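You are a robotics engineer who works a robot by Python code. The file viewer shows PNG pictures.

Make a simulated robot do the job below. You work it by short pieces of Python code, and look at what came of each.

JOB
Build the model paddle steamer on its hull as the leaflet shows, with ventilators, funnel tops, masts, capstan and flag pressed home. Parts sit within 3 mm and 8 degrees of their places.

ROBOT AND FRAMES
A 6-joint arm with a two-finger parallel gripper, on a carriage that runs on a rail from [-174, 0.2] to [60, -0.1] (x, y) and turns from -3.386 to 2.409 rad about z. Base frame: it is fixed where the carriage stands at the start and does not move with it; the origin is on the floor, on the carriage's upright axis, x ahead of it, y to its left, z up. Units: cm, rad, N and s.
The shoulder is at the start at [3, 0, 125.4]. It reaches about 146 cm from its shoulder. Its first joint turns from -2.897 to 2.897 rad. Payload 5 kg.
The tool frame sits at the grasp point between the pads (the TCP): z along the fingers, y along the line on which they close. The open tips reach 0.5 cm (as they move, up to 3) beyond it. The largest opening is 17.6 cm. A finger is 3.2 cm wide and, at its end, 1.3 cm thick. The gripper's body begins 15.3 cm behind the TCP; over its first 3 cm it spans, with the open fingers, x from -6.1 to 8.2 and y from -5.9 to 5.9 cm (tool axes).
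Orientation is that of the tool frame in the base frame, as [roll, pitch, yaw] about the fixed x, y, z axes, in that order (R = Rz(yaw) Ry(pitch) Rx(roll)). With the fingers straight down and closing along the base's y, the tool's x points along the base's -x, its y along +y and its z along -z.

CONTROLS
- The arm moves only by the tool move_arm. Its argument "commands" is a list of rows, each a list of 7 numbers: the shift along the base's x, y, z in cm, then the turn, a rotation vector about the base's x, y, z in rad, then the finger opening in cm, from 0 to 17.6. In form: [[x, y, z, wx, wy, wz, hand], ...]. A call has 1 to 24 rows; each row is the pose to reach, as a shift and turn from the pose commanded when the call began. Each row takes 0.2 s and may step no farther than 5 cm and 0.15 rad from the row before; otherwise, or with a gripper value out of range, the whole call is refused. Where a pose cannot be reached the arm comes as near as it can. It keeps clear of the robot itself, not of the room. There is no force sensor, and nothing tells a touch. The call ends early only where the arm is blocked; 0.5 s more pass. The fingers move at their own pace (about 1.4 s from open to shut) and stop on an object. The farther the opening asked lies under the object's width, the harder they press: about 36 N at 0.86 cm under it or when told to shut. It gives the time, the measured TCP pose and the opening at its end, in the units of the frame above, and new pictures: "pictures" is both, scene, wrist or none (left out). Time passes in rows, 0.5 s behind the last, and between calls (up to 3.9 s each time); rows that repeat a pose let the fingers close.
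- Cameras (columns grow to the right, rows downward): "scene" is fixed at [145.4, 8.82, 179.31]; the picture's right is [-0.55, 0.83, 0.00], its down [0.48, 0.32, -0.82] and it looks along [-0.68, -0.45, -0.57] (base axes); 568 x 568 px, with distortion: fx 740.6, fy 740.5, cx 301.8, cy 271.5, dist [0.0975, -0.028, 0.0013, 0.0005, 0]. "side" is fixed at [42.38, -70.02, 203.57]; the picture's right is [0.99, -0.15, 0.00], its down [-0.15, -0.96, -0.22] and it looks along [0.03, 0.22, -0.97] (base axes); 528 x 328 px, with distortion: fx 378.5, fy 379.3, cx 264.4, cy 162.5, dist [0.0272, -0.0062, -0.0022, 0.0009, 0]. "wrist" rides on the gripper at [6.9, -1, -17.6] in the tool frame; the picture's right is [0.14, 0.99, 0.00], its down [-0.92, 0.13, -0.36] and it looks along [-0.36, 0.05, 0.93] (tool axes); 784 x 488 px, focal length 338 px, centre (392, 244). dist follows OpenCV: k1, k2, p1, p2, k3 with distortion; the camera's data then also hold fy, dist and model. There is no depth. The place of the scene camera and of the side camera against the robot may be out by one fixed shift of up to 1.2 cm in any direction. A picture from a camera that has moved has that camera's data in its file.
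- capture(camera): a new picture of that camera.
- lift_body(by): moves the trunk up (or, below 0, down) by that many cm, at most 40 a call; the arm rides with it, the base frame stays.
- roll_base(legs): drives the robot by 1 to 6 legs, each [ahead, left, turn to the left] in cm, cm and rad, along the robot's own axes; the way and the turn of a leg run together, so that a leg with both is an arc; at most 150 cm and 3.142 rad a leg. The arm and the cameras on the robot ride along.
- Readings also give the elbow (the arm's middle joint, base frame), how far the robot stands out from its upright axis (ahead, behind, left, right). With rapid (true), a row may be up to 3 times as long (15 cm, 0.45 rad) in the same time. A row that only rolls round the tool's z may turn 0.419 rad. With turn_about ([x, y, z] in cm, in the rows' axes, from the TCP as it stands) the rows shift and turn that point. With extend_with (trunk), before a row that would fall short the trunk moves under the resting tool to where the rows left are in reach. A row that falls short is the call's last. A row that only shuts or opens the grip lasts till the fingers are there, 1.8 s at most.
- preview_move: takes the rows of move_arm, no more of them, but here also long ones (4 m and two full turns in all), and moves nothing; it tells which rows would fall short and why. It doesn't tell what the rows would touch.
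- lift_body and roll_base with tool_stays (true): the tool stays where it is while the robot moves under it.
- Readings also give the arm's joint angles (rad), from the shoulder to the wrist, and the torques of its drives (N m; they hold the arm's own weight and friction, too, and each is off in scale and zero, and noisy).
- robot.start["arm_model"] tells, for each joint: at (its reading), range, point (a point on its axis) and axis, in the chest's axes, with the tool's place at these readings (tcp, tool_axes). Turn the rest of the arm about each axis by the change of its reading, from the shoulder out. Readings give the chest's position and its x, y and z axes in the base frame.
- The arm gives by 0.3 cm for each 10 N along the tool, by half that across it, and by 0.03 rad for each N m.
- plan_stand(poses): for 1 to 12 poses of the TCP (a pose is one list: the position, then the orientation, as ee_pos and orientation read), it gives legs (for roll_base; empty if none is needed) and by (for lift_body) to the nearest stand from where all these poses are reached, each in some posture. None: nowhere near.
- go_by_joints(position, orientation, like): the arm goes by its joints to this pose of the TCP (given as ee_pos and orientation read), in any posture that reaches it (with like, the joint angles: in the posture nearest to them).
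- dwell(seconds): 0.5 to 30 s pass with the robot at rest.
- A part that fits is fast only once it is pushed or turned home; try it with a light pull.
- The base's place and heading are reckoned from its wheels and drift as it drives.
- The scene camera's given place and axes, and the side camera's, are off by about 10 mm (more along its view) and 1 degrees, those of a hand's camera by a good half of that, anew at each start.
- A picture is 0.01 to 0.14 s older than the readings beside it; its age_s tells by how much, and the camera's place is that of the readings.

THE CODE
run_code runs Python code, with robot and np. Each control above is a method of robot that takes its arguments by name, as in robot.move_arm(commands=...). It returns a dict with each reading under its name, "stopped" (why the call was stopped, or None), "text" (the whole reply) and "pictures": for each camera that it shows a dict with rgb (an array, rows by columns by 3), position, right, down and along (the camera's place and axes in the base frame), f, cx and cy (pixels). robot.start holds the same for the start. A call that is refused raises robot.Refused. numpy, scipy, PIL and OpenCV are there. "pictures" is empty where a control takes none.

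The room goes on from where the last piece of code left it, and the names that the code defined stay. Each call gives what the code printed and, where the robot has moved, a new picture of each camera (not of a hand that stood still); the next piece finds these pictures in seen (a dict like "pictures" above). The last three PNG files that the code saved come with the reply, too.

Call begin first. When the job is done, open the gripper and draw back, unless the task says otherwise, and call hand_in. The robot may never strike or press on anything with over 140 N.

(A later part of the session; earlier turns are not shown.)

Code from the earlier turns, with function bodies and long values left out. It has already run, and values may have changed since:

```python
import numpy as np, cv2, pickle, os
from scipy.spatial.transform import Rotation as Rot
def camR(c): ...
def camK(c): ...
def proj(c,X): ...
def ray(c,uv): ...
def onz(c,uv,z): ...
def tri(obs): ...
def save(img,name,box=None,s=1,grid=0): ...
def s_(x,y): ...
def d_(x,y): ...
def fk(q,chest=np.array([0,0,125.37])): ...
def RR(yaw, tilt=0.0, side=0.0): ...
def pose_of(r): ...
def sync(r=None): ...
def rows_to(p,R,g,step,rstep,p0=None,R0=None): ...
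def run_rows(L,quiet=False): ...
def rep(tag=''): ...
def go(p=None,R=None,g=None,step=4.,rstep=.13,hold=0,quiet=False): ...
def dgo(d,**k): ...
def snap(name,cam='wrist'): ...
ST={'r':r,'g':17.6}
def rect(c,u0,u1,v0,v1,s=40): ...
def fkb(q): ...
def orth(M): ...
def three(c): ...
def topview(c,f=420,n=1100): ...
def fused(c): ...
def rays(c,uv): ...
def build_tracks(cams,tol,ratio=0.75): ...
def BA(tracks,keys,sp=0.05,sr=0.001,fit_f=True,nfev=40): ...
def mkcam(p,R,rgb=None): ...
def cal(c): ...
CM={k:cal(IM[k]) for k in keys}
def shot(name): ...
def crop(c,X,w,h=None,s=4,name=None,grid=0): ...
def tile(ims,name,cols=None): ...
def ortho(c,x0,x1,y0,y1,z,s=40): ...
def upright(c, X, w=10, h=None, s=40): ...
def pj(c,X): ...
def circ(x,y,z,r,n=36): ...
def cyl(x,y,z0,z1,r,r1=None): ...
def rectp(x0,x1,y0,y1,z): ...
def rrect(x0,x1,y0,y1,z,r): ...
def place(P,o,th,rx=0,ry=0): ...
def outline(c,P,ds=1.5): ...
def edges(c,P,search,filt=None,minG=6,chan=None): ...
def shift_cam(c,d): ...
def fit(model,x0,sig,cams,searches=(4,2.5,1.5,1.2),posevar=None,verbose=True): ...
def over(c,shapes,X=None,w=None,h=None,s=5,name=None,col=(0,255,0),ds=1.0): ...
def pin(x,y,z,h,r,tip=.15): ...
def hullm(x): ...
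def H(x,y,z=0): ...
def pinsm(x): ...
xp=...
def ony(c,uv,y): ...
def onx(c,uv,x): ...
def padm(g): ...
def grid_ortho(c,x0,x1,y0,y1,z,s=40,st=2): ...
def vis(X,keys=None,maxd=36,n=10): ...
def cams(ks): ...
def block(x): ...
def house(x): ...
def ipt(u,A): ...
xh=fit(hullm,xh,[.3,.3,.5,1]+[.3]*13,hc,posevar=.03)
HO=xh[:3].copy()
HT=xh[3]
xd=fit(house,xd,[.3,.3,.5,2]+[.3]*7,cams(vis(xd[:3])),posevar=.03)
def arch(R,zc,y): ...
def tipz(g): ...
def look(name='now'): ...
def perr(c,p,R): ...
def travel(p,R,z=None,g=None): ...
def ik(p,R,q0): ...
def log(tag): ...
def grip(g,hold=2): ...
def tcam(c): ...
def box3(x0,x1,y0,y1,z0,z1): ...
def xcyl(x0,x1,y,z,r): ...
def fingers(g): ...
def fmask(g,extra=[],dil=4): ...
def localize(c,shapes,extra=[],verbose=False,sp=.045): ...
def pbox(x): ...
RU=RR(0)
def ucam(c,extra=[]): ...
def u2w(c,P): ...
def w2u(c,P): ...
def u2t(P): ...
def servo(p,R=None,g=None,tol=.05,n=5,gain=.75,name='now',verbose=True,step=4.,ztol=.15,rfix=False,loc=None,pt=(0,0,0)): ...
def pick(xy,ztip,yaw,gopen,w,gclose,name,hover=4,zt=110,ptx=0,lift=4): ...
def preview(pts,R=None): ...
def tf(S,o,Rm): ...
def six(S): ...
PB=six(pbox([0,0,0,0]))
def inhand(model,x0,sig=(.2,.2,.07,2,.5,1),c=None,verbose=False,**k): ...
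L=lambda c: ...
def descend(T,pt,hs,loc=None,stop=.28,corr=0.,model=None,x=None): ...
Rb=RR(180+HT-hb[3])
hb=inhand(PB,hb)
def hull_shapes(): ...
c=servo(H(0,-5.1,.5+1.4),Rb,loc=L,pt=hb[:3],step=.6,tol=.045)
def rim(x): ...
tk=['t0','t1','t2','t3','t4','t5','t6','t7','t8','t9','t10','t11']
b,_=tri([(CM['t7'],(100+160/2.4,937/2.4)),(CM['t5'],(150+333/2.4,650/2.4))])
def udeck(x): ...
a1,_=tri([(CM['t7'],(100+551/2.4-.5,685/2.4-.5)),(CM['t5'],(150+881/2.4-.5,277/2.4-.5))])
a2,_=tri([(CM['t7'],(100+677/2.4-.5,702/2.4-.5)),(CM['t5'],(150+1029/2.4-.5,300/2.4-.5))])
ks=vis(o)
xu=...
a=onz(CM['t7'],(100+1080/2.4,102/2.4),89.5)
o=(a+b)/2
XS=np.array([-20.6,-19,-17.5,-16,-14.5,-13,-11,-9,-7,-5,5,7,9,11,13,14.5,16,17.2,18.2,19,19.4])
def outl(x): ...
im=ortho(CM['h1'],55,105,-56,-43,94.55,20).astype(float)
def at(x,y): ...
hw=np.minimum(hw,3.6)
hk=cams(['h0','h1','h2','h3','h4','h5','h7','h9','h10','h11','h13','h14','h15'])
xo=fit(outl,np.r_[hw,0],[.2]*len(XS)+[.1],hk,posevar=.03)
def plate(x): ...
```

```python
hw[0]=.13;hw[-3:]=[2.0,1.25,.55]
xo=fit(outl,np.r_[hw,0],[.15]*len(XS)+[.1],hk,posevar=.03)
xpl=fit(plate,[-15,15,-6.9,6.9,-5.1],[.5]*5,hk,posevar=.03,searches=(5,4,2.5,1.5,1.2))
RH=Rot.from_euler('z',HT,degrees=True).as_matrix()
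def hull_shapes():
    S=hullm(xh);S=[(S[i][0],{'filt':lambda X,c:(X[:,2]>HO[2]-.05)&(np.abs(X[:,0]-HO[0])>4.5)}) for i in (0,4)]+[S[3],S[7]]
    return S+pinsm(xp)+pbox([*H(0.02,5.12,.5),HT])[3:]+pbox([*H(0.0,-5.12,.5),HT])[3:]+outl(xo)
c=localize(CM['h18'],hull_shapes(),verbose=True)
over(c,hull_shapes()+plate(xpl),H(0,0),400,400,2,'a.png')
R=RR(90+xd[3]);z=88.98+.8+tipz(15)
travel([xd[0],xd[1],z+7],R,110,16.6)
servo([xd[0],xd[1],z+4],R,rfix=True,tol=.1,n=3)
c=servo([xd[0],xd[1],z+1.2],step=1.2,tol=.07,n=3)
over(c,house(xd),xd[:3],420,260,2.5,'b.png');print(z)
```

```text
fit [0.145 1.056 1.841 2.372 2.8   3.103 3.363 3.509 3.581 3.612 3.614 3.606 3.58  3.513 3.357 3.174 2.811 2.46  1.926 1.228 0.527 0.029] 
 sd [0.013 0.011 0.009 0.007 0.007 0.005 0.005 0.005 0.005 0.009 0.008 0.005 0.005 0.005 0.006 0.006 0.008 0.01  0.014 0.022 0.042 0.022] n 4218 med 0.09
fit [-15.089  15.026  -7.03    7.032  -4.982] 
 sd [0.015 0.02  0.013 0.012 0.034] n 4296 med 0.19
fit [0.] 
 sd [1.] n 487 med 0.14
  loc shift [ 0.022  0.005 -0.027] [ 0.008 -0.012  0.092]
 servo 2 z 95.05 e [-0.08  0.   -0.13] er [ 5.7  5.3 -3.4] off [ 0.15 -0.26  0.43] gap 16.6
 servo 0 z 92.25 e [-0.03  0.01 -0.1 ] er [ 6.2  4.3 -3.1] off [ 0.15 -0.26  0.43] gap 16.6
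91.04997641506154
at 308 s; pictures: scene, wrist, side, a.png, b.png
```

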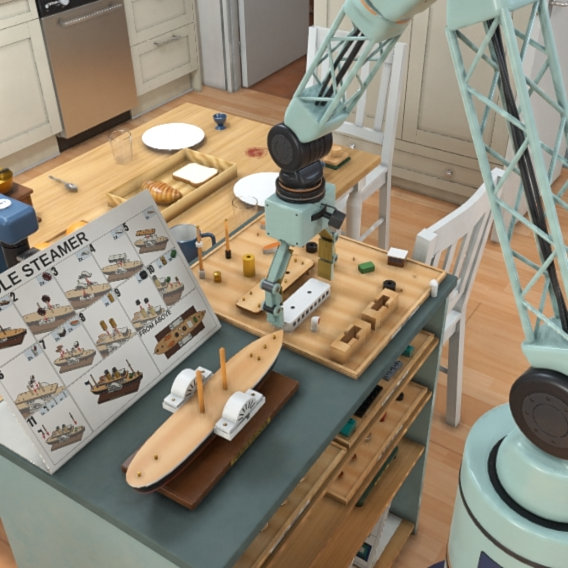

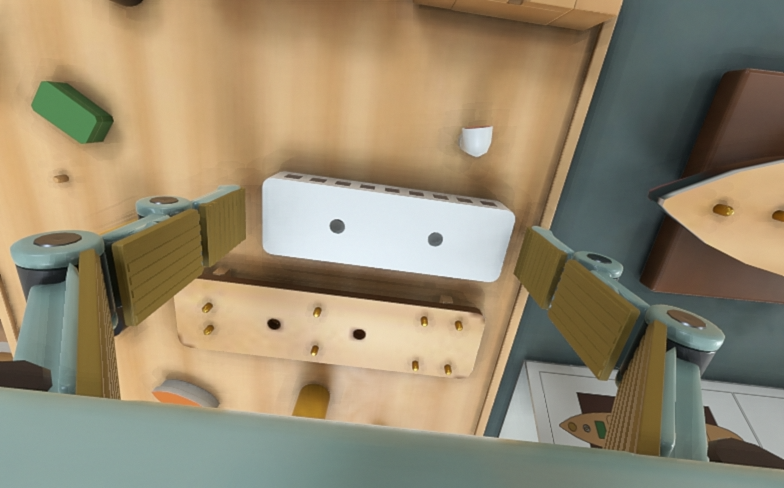

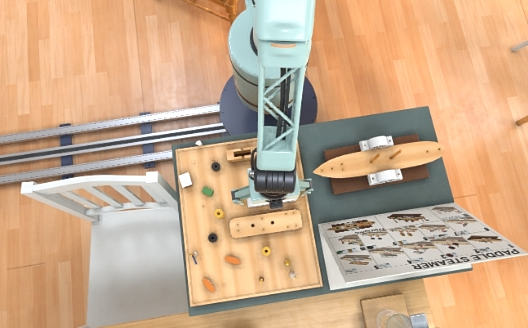

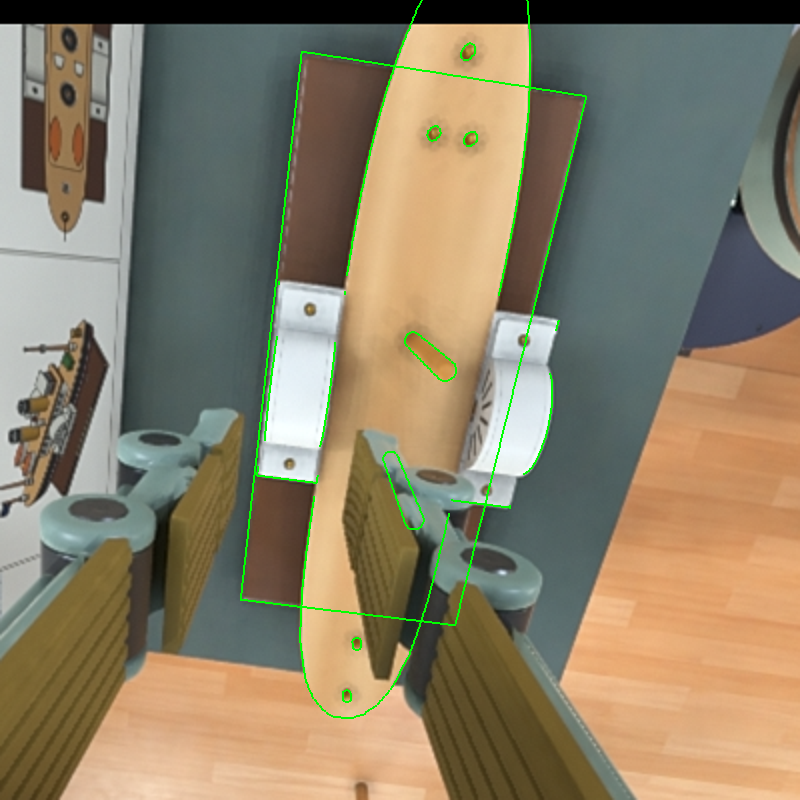

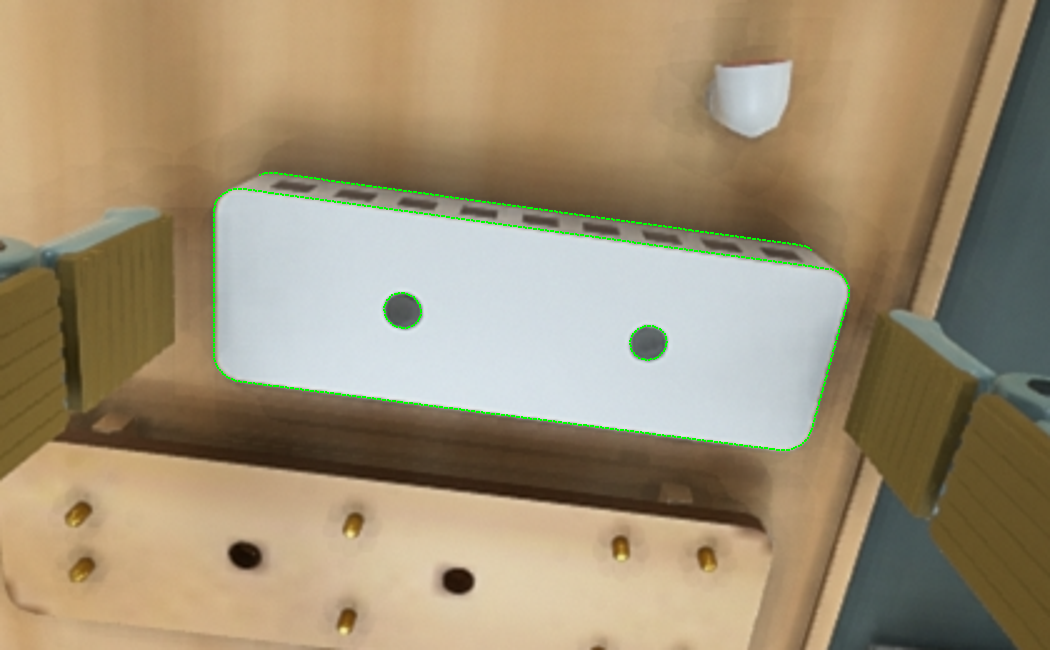

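```python
servo([xd[0],xd[1],90.85],step=.6,tol=.08,ztol=.1,n=3)
grip(15.35);grip(14.55);c=look('dh_b');o=w2u(c,xd[:3]);print(o)
DH=six(house([0,0,0,0,*xd[4:]]))
hd=inhand(DH,[*o,-90,0,0])
dgo([0,0,1],step=.25,quiet=True);look();hd=inhand(DH,hd)
dgo([0,0,3],step=.6,hold=1,quiet=True);look();hd=inhand(DH,hd)
over(ucam(CM['now']),DH(hd),o,420,260,2.5,'a.png')
```

```text
servo 2 z 90.85 e [ 0.04  0.02 -0.04] er [ 6.7  5.1 -2.6] off [ 0.1  -0.27  0.43] gap 16.6
 grip 15.35 -> 15.31
 grip 14.55 -> 14.97
[-0.045  0.072  0.477]
  inhand [  0.016   0.028   0.374 -89.88    0.031  -0.347] gap 16.6
  inhand [  0.014   0.033   0.389 -89.9     0.11   -0.248] gap 14.97
  inhand [ -0.25   -0.026   0.392 -89.896   0.288  -0.287] gap 14.56
at 315 s; pictures: scene, wrist, side, a.png
```

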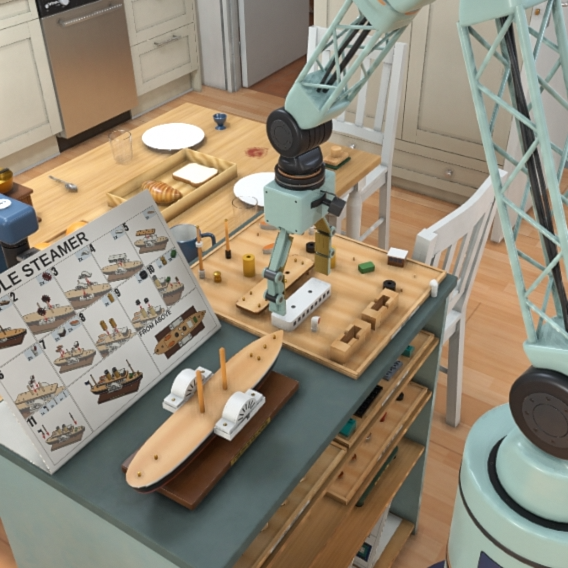

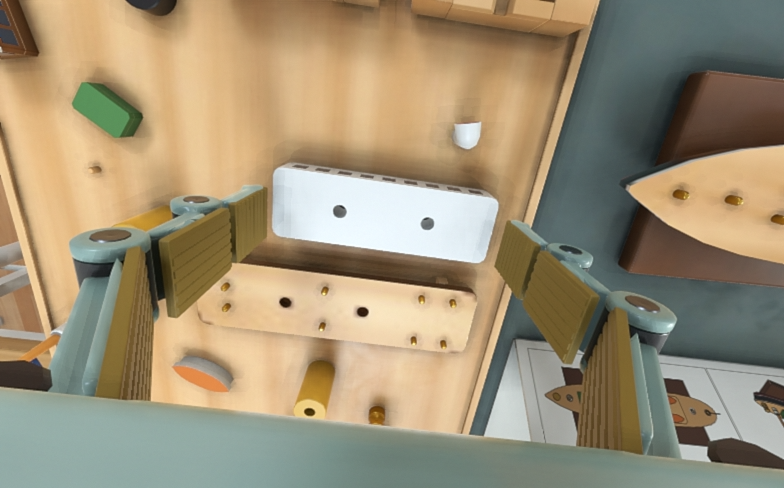

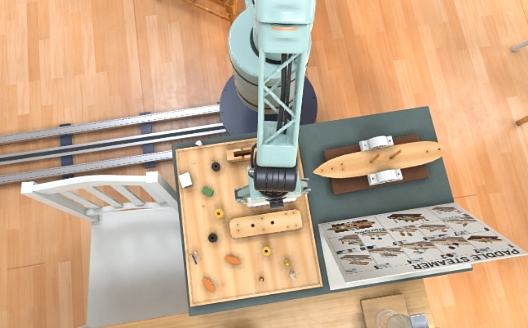

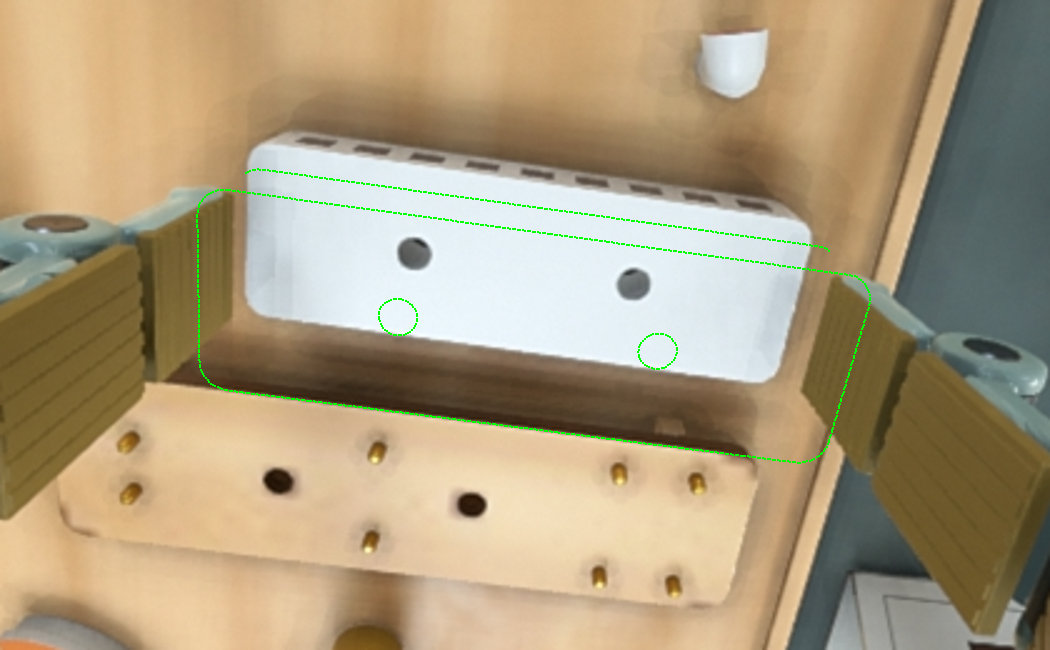

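```python
c=CM['now'];c['mask']=fmask(c['gap'])
x=fit(DH,[*xd[:4],0,0],[.3,.3,.05,2,.3,.3],[c],searches=(6,4,2.5,1.5,1.2));print(xd[:4]);print(ST['r']['text'])
c=CM['dh_b'];c['mask']=fmask(c['gap']);fit(DH,[*xd[:4],0,0],[.3,.3,.05,2,.3,.3],[c])
tile([over(ucam(CM['dh_b']),fingers(14.97) and [u2t(P) for P in fingers(14.97)][:1]+[u2t(P) for P in fingers(14.97)][5:6],o,420,220,2.5),over(CM['now'],DH(x),xd[:3],420,220,2.5)],'a.png',1)
```

```text
fit [ 47.538 -54.236  91.187  -0.962   0.249  -0.063] 
 sd [0.007 0.004 0.011 0.051 0.115 0.159] n 542 med 0.11
[ 47.812 -54.197  91.298  -0.643]
t: 314.8
ee_pos: [47.76, -54.36, 94.72]
orientation: [-3.137, -0.005, 1.558]
finger_gap: 14.56
joint angles: [1.78, 0.321, 0.0, 2.206, -0.01, 0.618, -0.178]
joint torques: [3.16, -36.05, -0.48, -15.38, 0.44, 0.46, -0.42]
elbow: [54.18, -24.52, 163.95]
joints allow a turn about the tool's z of: [3.142, -2.793]
trunk travel left (down, up): [-0.3, 34.7]
robot x, y, heading: [55.76, -0.07, 0.016]
stands out: [27.1, 253.2, 33.9, 60.8]
chest position: [56.01, -0.01, 103.62]
chest axes: [[1.0, 0.0094, 0.0], [-0.0094, 1.0, 0.0], [0.0, 0.0, 1.0]]
fit [ 47.852 -54.146  91.176  -0.712   0.373  -0.067] 
 sd [0.008 0.004 0.012 0.048 0.088 0.137] n 564 med 0.11
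at 315 s; pictures: a.png
```

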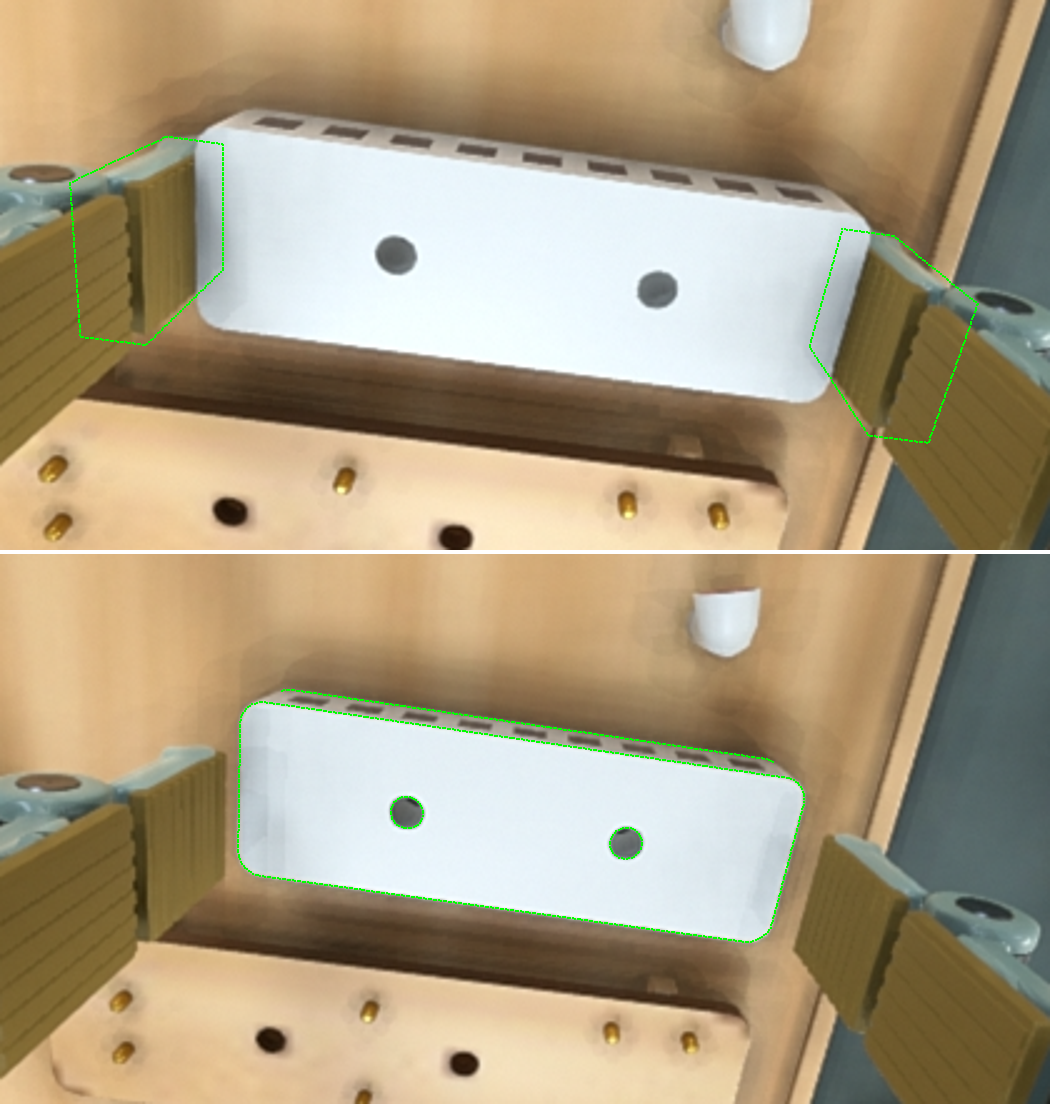

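```python
xd[:2]=x[:2];xd[3]=x[3];xd[2]=91.22
grip(16.6);R=RR(90+xd[3])
servo([xd[0],xd[1],92.2],R,step=1.2,tol=.07,n=3,rfix=True)
servo([xd[0],xd[1],90.65],step=.6,tol=.08,ztol=.1,n=3)
grip(15.35);grip(14.3);c=look();o=w2u(c,xd[:3]);print(o)
hd=inhand(DH,[*o,-90,0,0])
for i in range(10):
    dgo([0,0,.5],step=.25,quiet=True);c=look();print('%.2f'%c['p'][2],end='');hd=inhand(DH,hd)
    if c['gap']<14.8: break
```

```text
grip 16.6 -> 16.57
 servo 2 z 92.20 e [ 0.06 -0.05  0.01] er [4.7 5.1 3.4] off [ 0.2  -0.23  0.43] gap 16.57
 servo 0 z 90.65 e [0.03 0.   0.01] er [5.1 5.2 3.1] off [ 0.2  -0.23  0.43] gap 16.57
 grip 15.35 -> 15.34
 grip 14.3 -> 15.0
[-0.009  0.021  0.558]
  inhand [ -0.051   0.039   0.525 -90.129   0.119  -0.332] gap 15.0
91.03  inhand [ -0.047   0.038   0.54  -90.13    0.195  -0.32 ] gap 15.0
91.58  inhand [ -0.043   0.036   0.557 -90.145   0.27   -0.278] gap 15.0
91.99  inhand [  0.105   0.049   0.704 -90.153  -3.235  -0.236] gap 15.0
92.61  inhand [  0.113   0.052   0.718 -90.148  -3.426  -0.261] gap 15.0
92.98  inhand [  0.116   0.051   0.728 -90.149  -3.448  -0.256] gap 15.0
93.58  inhand [  0.115   0.052   0.723 -90.164  -3.452  -0.196] gap 15.0
94.05  inhand [  0.113   0.051   0.714 -90.156  -3.461  -0.226] gap 15.0
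94.55  inhand [  0.113   0.051   0.716 -90.148  -3.483  -0.258] gap 15.0
95.05  inhand [  0.099   0.054   0.655 -90.164  -3.494  -0.187] gap 15.0
95.59  inhand [ -0.001   0.035   0.341 -90.152  -7.419  -0.296] gap 15.0
at 330 s; pictures: scene, wrist, side
```

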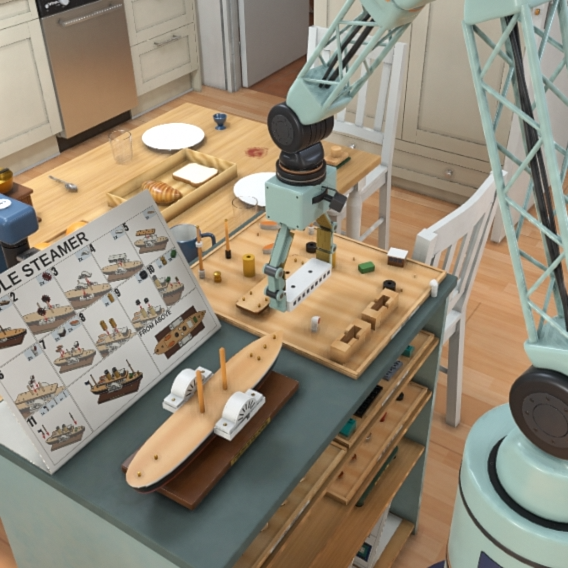

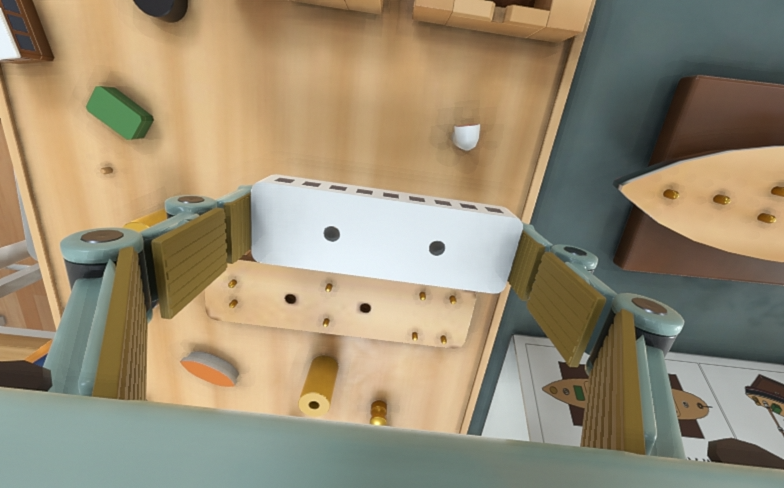

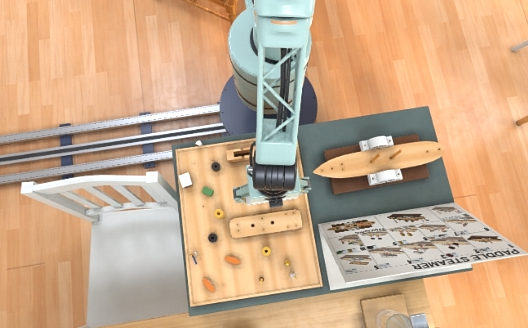

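```python
dgo([0,0,-3.8],step=1,quiet=True);c=look();hd=inhand(DH,hd,sig=(.3,.3,.3,2,4,1));print(c['p'])
low=u2w(c,place(rectp(-7.5,7.5,-2.4,2.4,-2.3),hd[:3],hd[3],hd[4],hd[5]))[:,2].min();print('lowest',low)
dgo([0,0,-max(0,low-88.95)],step=.3,hold=1,quiet=True);c=look();hd=inhand(DH,hd,sig=(.3,.3,.3,2,4,1));print(c['p'])
grip(15.4);grip(16.6);dgo([0,0,6],step=1.5,quiet=True)
c=look();c['mask']=fmask(c['gap']);x=fit(DH,[*xd[:4],0,0],[.3,.3,.05,2,.3,.3],[c],searches=(7,5,4,2.5,1.5,1.2));xd[:2]=x[:2];xd[3]=x[3]
over(c,DH(x),xd[:3],420,220,2,'a.png')
```

```text
inhand [  0.003   0.033   0.354 -90.173  -7.679  -0.198] gap 15.0
[ 47.565 -54.228  91.863]
lowest 89.61679206314751
  inhand [  0.002   0.034   0.352 -90.156  -7.665  -0.266] gap 15.0
[ 47.528 -54.252  91.049]
 grip 15.4 -> 15.43
 grip 16.6 -> 16.63
fit [ 47.54  -54.234  91.182  -0.774   0.173  -0.041] 
 sd [0.008 0.004 0.013 0.055 0.13  0.18 ] n 516 med 0.11
at 336 s; pictures: scene, wrist, side, a.png
```

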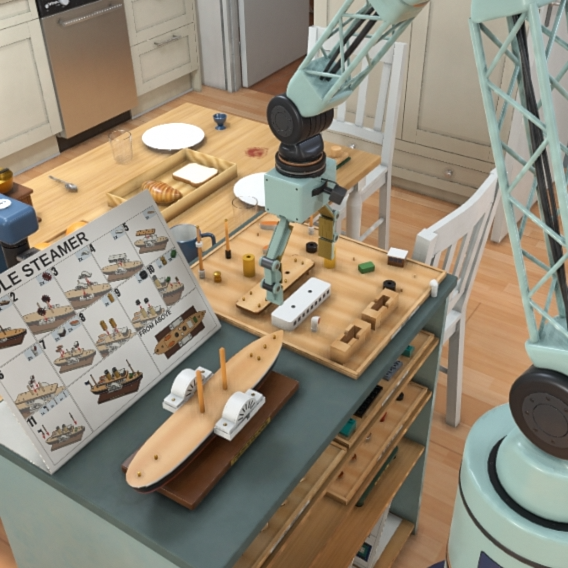

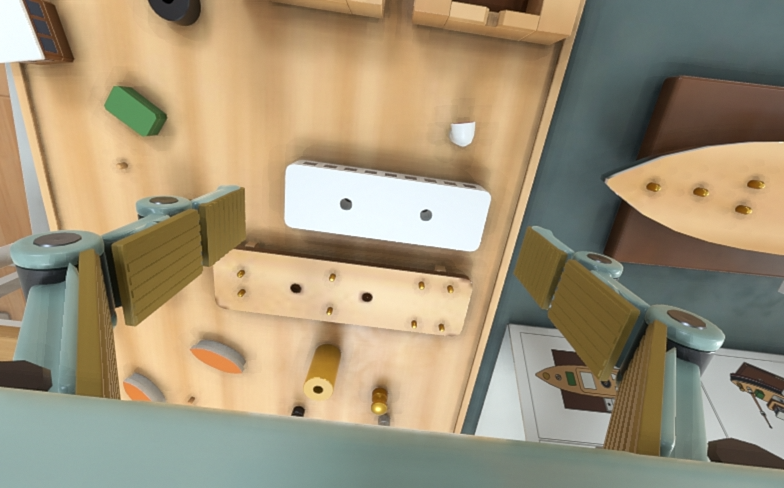

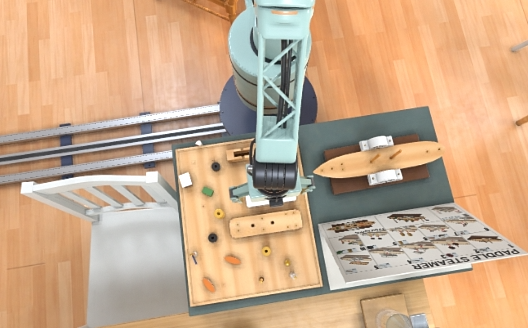

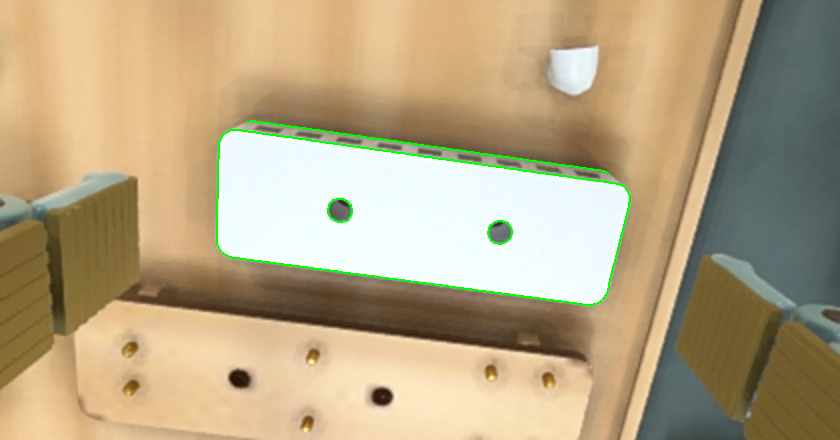

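```python
gp=place([-4.7,0,0],xd[:3],xd[3])
c=pick(gp[:2],88.9+.85,xd[3],5.9,4.8,4.4,'dh',zt=104,lift=0)
o=w2u(c,xd[:3]);print(o);hd=inhand(DH,[*o,0,0,0],c=c)
dgo([0,0,.7],step=.25,quiet=True)
for i in range(6):
    for d in ([.2,0,.2],[-.2,0,-.2])*2: dgo(d,step=.1,quiet=True)
    c=look();print('%.2f'%c['p'][2],end='');hd=inhand(DH,hd)
over(ucam(CM['now']),DH(hd),o,260,340,2,'a.png')
```

```text
servo 2 z 96.54 e [-0.06  0.07 -0.1 ] er [-1.4 -0.8 -2.6] off [ 0.13 -0.12  0.38] gap 5.86
 servo 2 z 93.54 e [ 0.03  0.   -0.1 ] er [-0.3 -1.4 -2. ] off [ 0.27 -0.12  0.38] gap 5.86
 servo 2 z 92.54 e [ 0.02  0.07 -0.11] er [ 0.2 -2.1 -2. ] off [ 0.21 -0.19  0.46] gap 5.86
 grip 5.1499999999999995 -> 5.19
 grip 4.4 -> 4.84
[ 4.703 -0.067 -1.208]
  inhand [ 4.715  0.019 -1.207 -0.164  0.186 -0.014] gap 4.84
93.22  inhand [ 4.715  0.019 -1.206 -0.155  0.324 -0.016] gap 4.84
93.13  inhand [ 4.715  0.019 -1.205 -0.149  0.381 -0.025] gap 4.84
93.12  inhand [ 4.715  0.019 -1.207 -0.144  0.442 -0.022] gap 4.84
93.18  inhand [ 4.715  0.019 -1.207 -0.139  0.435 -0.009] gap 4.84
93.20  inhand [ 4.715  0.019 -1.201 -0.136  0.476 -0.064] gap 4.84
93.20  inhand [ 4.715  0.019 -1.208 -0.132  0.459 -0.007] gap 4.84
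at 373 s; pictures: scene, wrist, side, a.png
```

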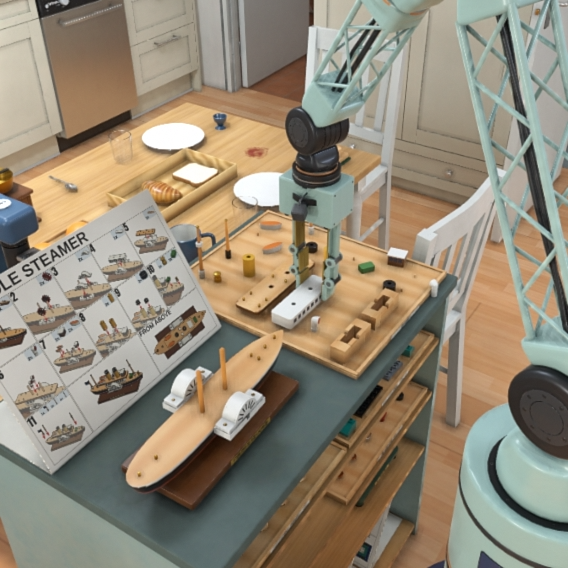

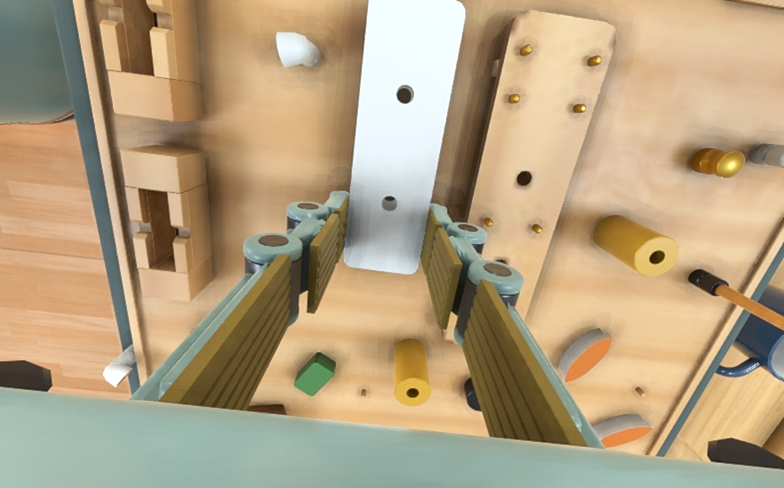

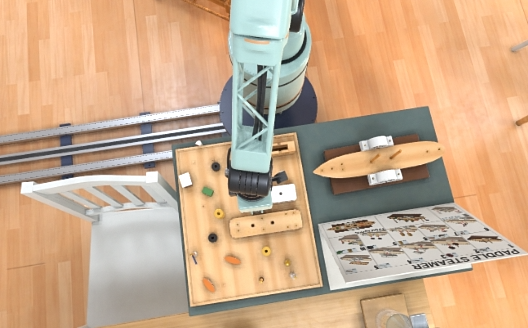

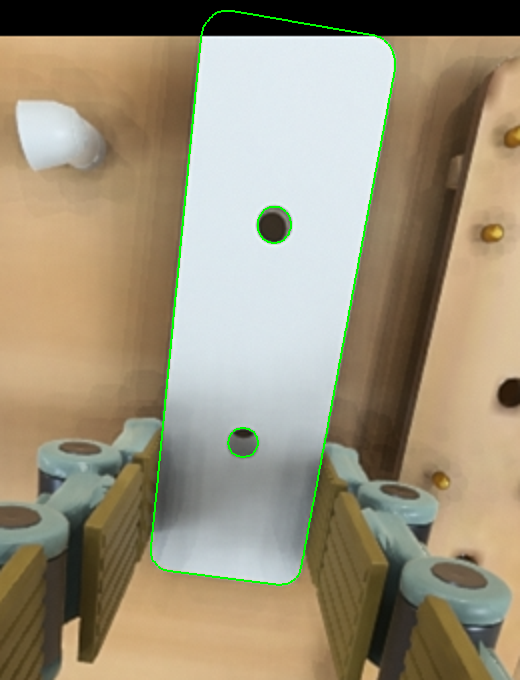

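```python
dgo([0,0,4],step=.8,quiet=True);look();hd=inhand(DH,hd);assert CM['now']['gap']>4.7
pt=np.array([4.715,.02,-3.5]);Rd=RR(HT+.14)
travel(H(-4.715,0,8.67+3.5+2.5),Rd,109.2);look();hd=inhand(DH,hd);assert CM['now']['gap']>4.7
held=[u2t(box3(-2.9,12.3,-2.5,2.5,-3.5,-1.2))]
c=servo(H(0,0,8.67+1.5),Rd,rfix=True,loc=L,pt=pt,step=1)
c=servo(H(0,0,8.67+.4),Rd,loc=L,pt=pt,step=.5,tol=.04,n=6);hd=inhand(DH,hd);print(c['dloc'])
over(c,hull_shapes()+tf(DH(hd),c['p'],c['R']@RU.T),H(0,0,8.67),330,380,2.4,'a.png')
```

```text
inhand [ 4.713  0.016 -1.217 -0.124  0.424 -0.007] gap 4.84
  inhand [ 4.708  0.014 -1.203 -0.115  0.409 -0.139] gap 4.84
 servo 4 z 104.72 e [-0.04  0.   -0.06] er [ 0.3  0.6 -0.3] off [ 0.22 -0.16  0.56] gap 4.84
 servo 1 z 103.62 e [-0.03  0.02  0.04] er [-0.4  0.8 -0.5] off [ 0.18 -0.21  0.56] gap 4.84
  inhand [ 4.713  0.019 -1.169 -0.031  0.457 -0.296] gap 4.84
[-0.078 -0.026 -0.018]
at 383 s; pictures: scene, wrist, side, a.png
```

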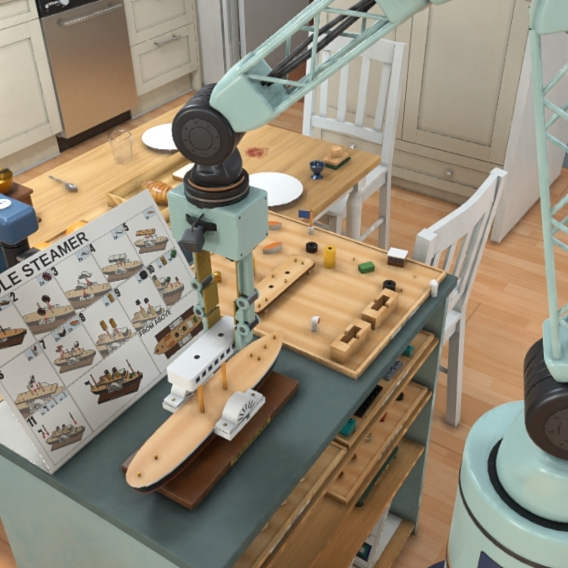

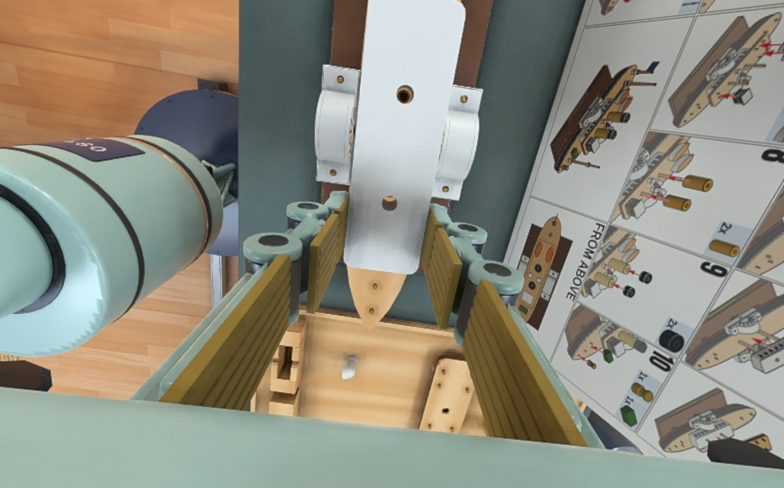

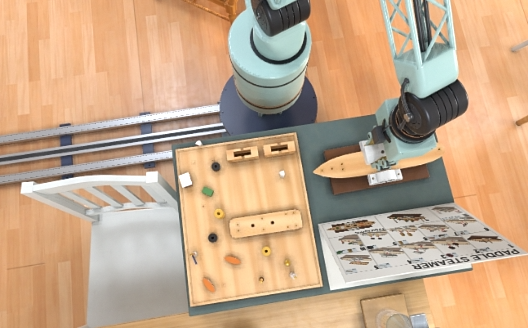

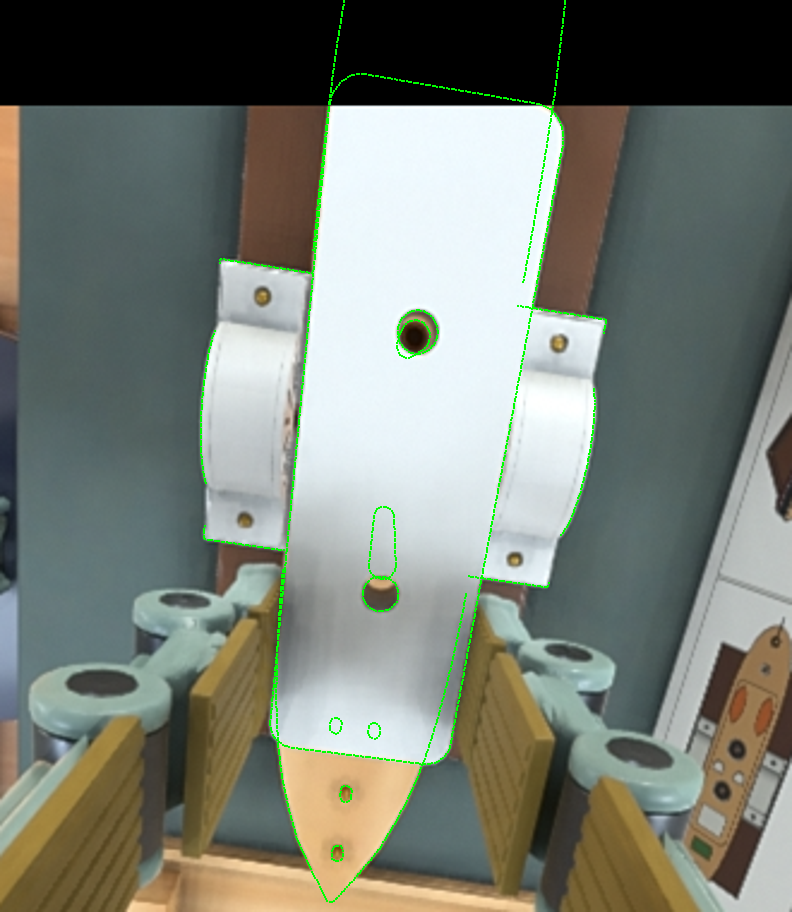

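```python
cs_=descend(H(0,0,0),pt,[8.75,8.45,8.15,7.7,7.1,6.4,5.6,4.8,4,3.2,2.4,1.6,.9,.4,.1,-.1],L,corr=.5,model=DH,x=hd)
over(cs_[-1],[],H(-2,0,2),330,330,2.4,'a.png')
```

```text
h 8.75 real 8.77 e [ 0.02 -0.06  0.02] er [ 0.7  0.3 -0.2] gap 4.84 part [ 0.02 -0.06 11.07] hand [ 4.72  0.02 -1.2  -0.17  0.43  0.1 ]
  h 8.45 real 8.56 e [ 0.02 -0.06  0.11] er [ 0.8  0.5 -0. ] gap 4.84 part [ 0.02 -0.06 10.86] hand [ 4.72  0.02 -1.21 -0.18  0.42  0.12]
  h 8.15 real 8.24 e [0.04 0.07 0.09] er [-0.3  0.4 -0. ] gap 4.84 part [ 0.04  0.06 10.57] hand [ 4.71  0.02 -1.17 -0.05  0.44 -0.22]
  h 7.70 real 7.65 e [ 0.04  0.06 -0.05] er [-0.   0.6 -0.3] gap 4.84 part [0.05 0.06 9.95] hand [ 4.72  0.02 -1.2  -0.15  0.38  0.06]
  h 7.10 real 7.15 e [ 0.03 -0.04  0.05] er [ 0.3  0.8 -0.3] gap 4.84 part [ 0.03 -0.04  9.45] hand [ 4.72  0.02 -1.2  -0.16  0.37  0.04]
  h 6.40 real 6.49 e [ 0.04 -0.04  0.09] er [1.2 0.7 1.5] gap 4.84 part [ 0.04 -0.04  8.78] hand [ 4.72  0.03 -1.21 -0.17  0.4   0.09]
  h 5.60 real 5.68 e [ 0.04 -0.05  0.08] er [0.6 0.9 0.2] gap 4.84 part [ 0.07 -0.05  7.98] hand [ 4.74  0.02 -1.2  -0.18  0.35  0.28]
  h 4.80 real 4.83 e [-0.02  0.05  0.03] er [ 0.1  0.7 -0.2] gap 4.84 part [0.01 0.05 7.14] hand [ 4.74  0.02 -1.19 -0.08  0.24  0.34]
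  h 4.00 real 3.95 e [-0.06 -0.02 -0.05] er [ 0.3  0.3 -0. ] gap 4.84 part [-0.05 -0.02  6.26] hand [ 4.73  0.02 -1.19  0.    0.17  0.03]
  h 3.20 real 3.32 e [-0.06  0.01  0.12] er [-0.2  0.2 -1. ] gap 4.84 part [-0.05  0.02  5.63] hand [ 4.73  0.03 -1.19 -0.02  0.01  0.03]
  h 2.40 real 2.54 e [-0.06  0.02  0.14] er [-0.3  0.1 -0.9] gap 4.84 part [-0.05  0.03  4.86] hand [ 4.73  0.03 -1.18 -0.03 -0.1  -0.04]
  h 1.60 real 1.65 e [-0.02 -0.04  0.05] er [ 1.4  1.  -0.6] gap 4.84 part [-0.02 -0.03  3.95] hand [ 4.72  0.03 -1.2  -0.02 -0.11 -0.13]
  h 0.90 real 0.99 e [-0.01 -0.06  0.09] er [-0.1  0.2 -0.4] gap 4.84 part [-0.01 -0.05  3.29] hand [ 4.72  0.03 -1.2  -0.02 -0.13 -0.18]
  h 0.40 real 0.52 e [0.02 0.05 0.12] er [-0.3  0.7 -0.8] gap 4.84 part [0.02 0.06 2.82] hand [ 4.72  0.03 -1.2  -0.04 -0.19 -0.06]
  h 0.10 real 0.18 e [0.01 0.04 0.08] er [ 0.3  0.8 -0.8] gap 4.84 part [0.02 0.05 2.48] hand [ 4.72  0.03 -1.2  -0.03 -0.21 -0.1 ]
  h -0.10 real 0.12 e [0.01 0.04 0.22] er [ 0.9  0.6 -0.7] gap 4.84 part [0.02 0.05 2.42] hand [ 4.72  0.03 -1.2  -0.01 -0.09 -0.05]
at 398 s; pictures: scene, wrist, side, a.png
```

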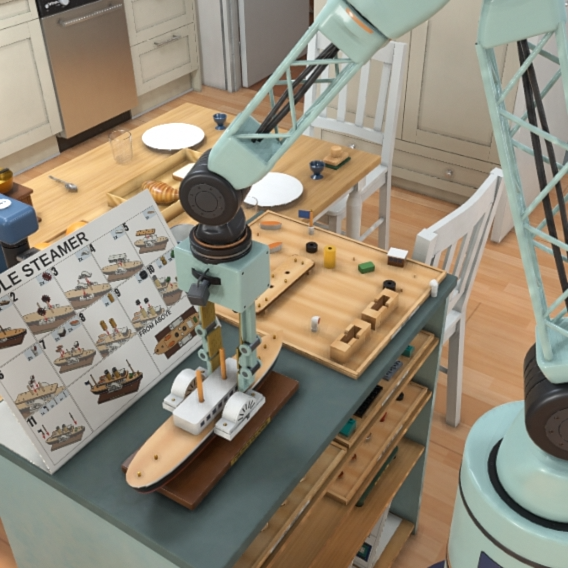

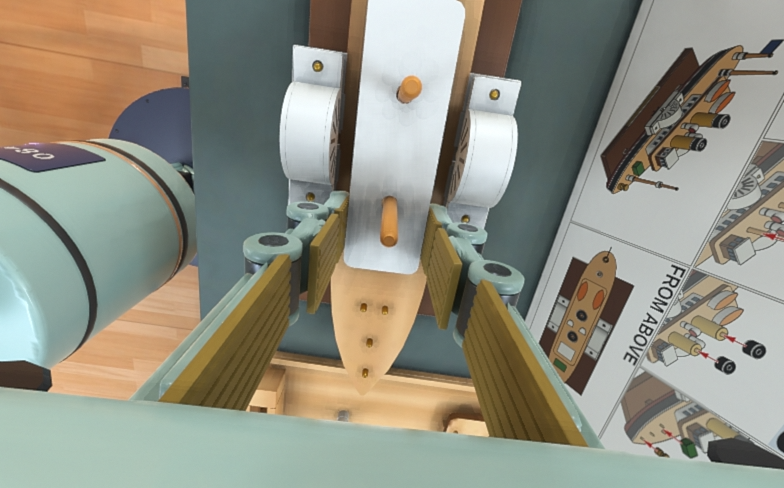

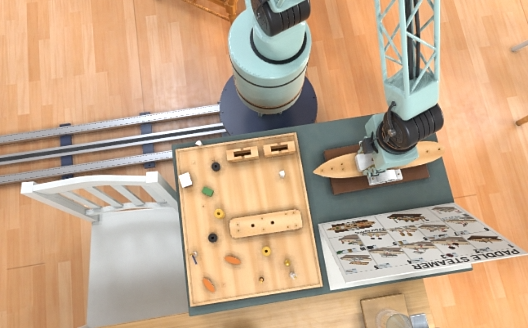

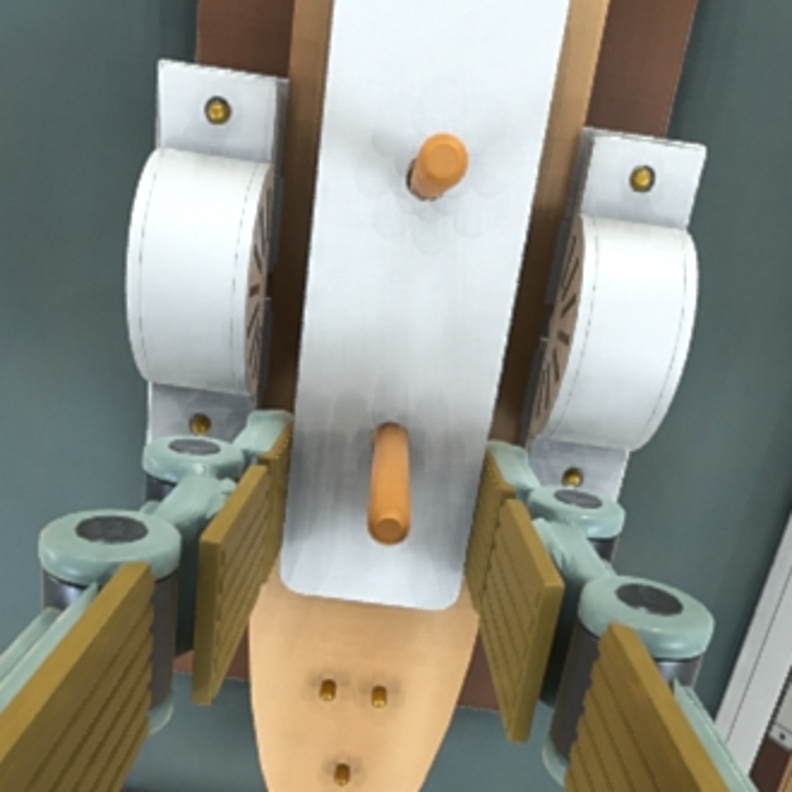

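```python
dgo([0,0,.1],quiet=True);grip(5.2);grip(5.7);dgo([0,0,5],step=1,hold=1,quiet=True)
UD=six(udeck([0,0,0,0,*xu[4:]]))
gp=place([4.4,0,0],xu[:3],xu[3])
c=pick(gp[:2],89.42,180+xu[3],7.0,5.8,5.35,'ud',zt=111,lift=0)
o=w2u(c,xu[:3]);print(o);hu=inhand(UD,[*o,180,0,0],c=c)
dgo([0,0,.7],step=.25,quiet=True)
for i in range(3):
    for d in ([.2,0,.2],[-.2,0,-.2])*2: dgo(d,step=.1,quiet=True)
    c=look();print('%.2f'%c['p'][2],end='');hu=inhand(UD,hu)
over(ucam(CM['now']),UD(hu),o,260,400,2,'a.png')
```

```text
grip 5.2 -> 5.16
 grip 5.7 -> 5.61
 servo 2 z 96.19 e [-0.03 -0.03 -0.04] er [-3.1  4.8 -4.3] off [ 0.06 -0.35  0.38] gap 7.04
 servo 2 z 93.19 e [-0.04 -0.03  0.04] er [-3.3  5.1 -3.3] off [ 0.2  -0.35  0.52] gap 7.04
 servo 1 z 92.19 e [-0.03 -0.07  0.01] er [-3.   4.4 -2.3] off [ 0.29 -0.29  0.52] gap 7.04
 grip 6.1499999999999995 -> 6.16
 grip 5.35 -> 5.72
[ 4.327 -0.102 -1.602]
  inhand [  4.378   0.023  -1.614 179.938   0.04   -0.192] gap 5.72
92.88  inhand [  4.376   0.024  -1.628 179.931  -0.007  -0.309] gap 5.72
92.96  inhand [  4.376   0.023  -1.632 179.929  -0.014  -0.323] gap 5.72
92.99  inhand [  4.376   0.023  -1.632 179.928  -0.054  -0.332] gap 5.72
at 429 s; pictures: scene, wrist, side, a.png
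```

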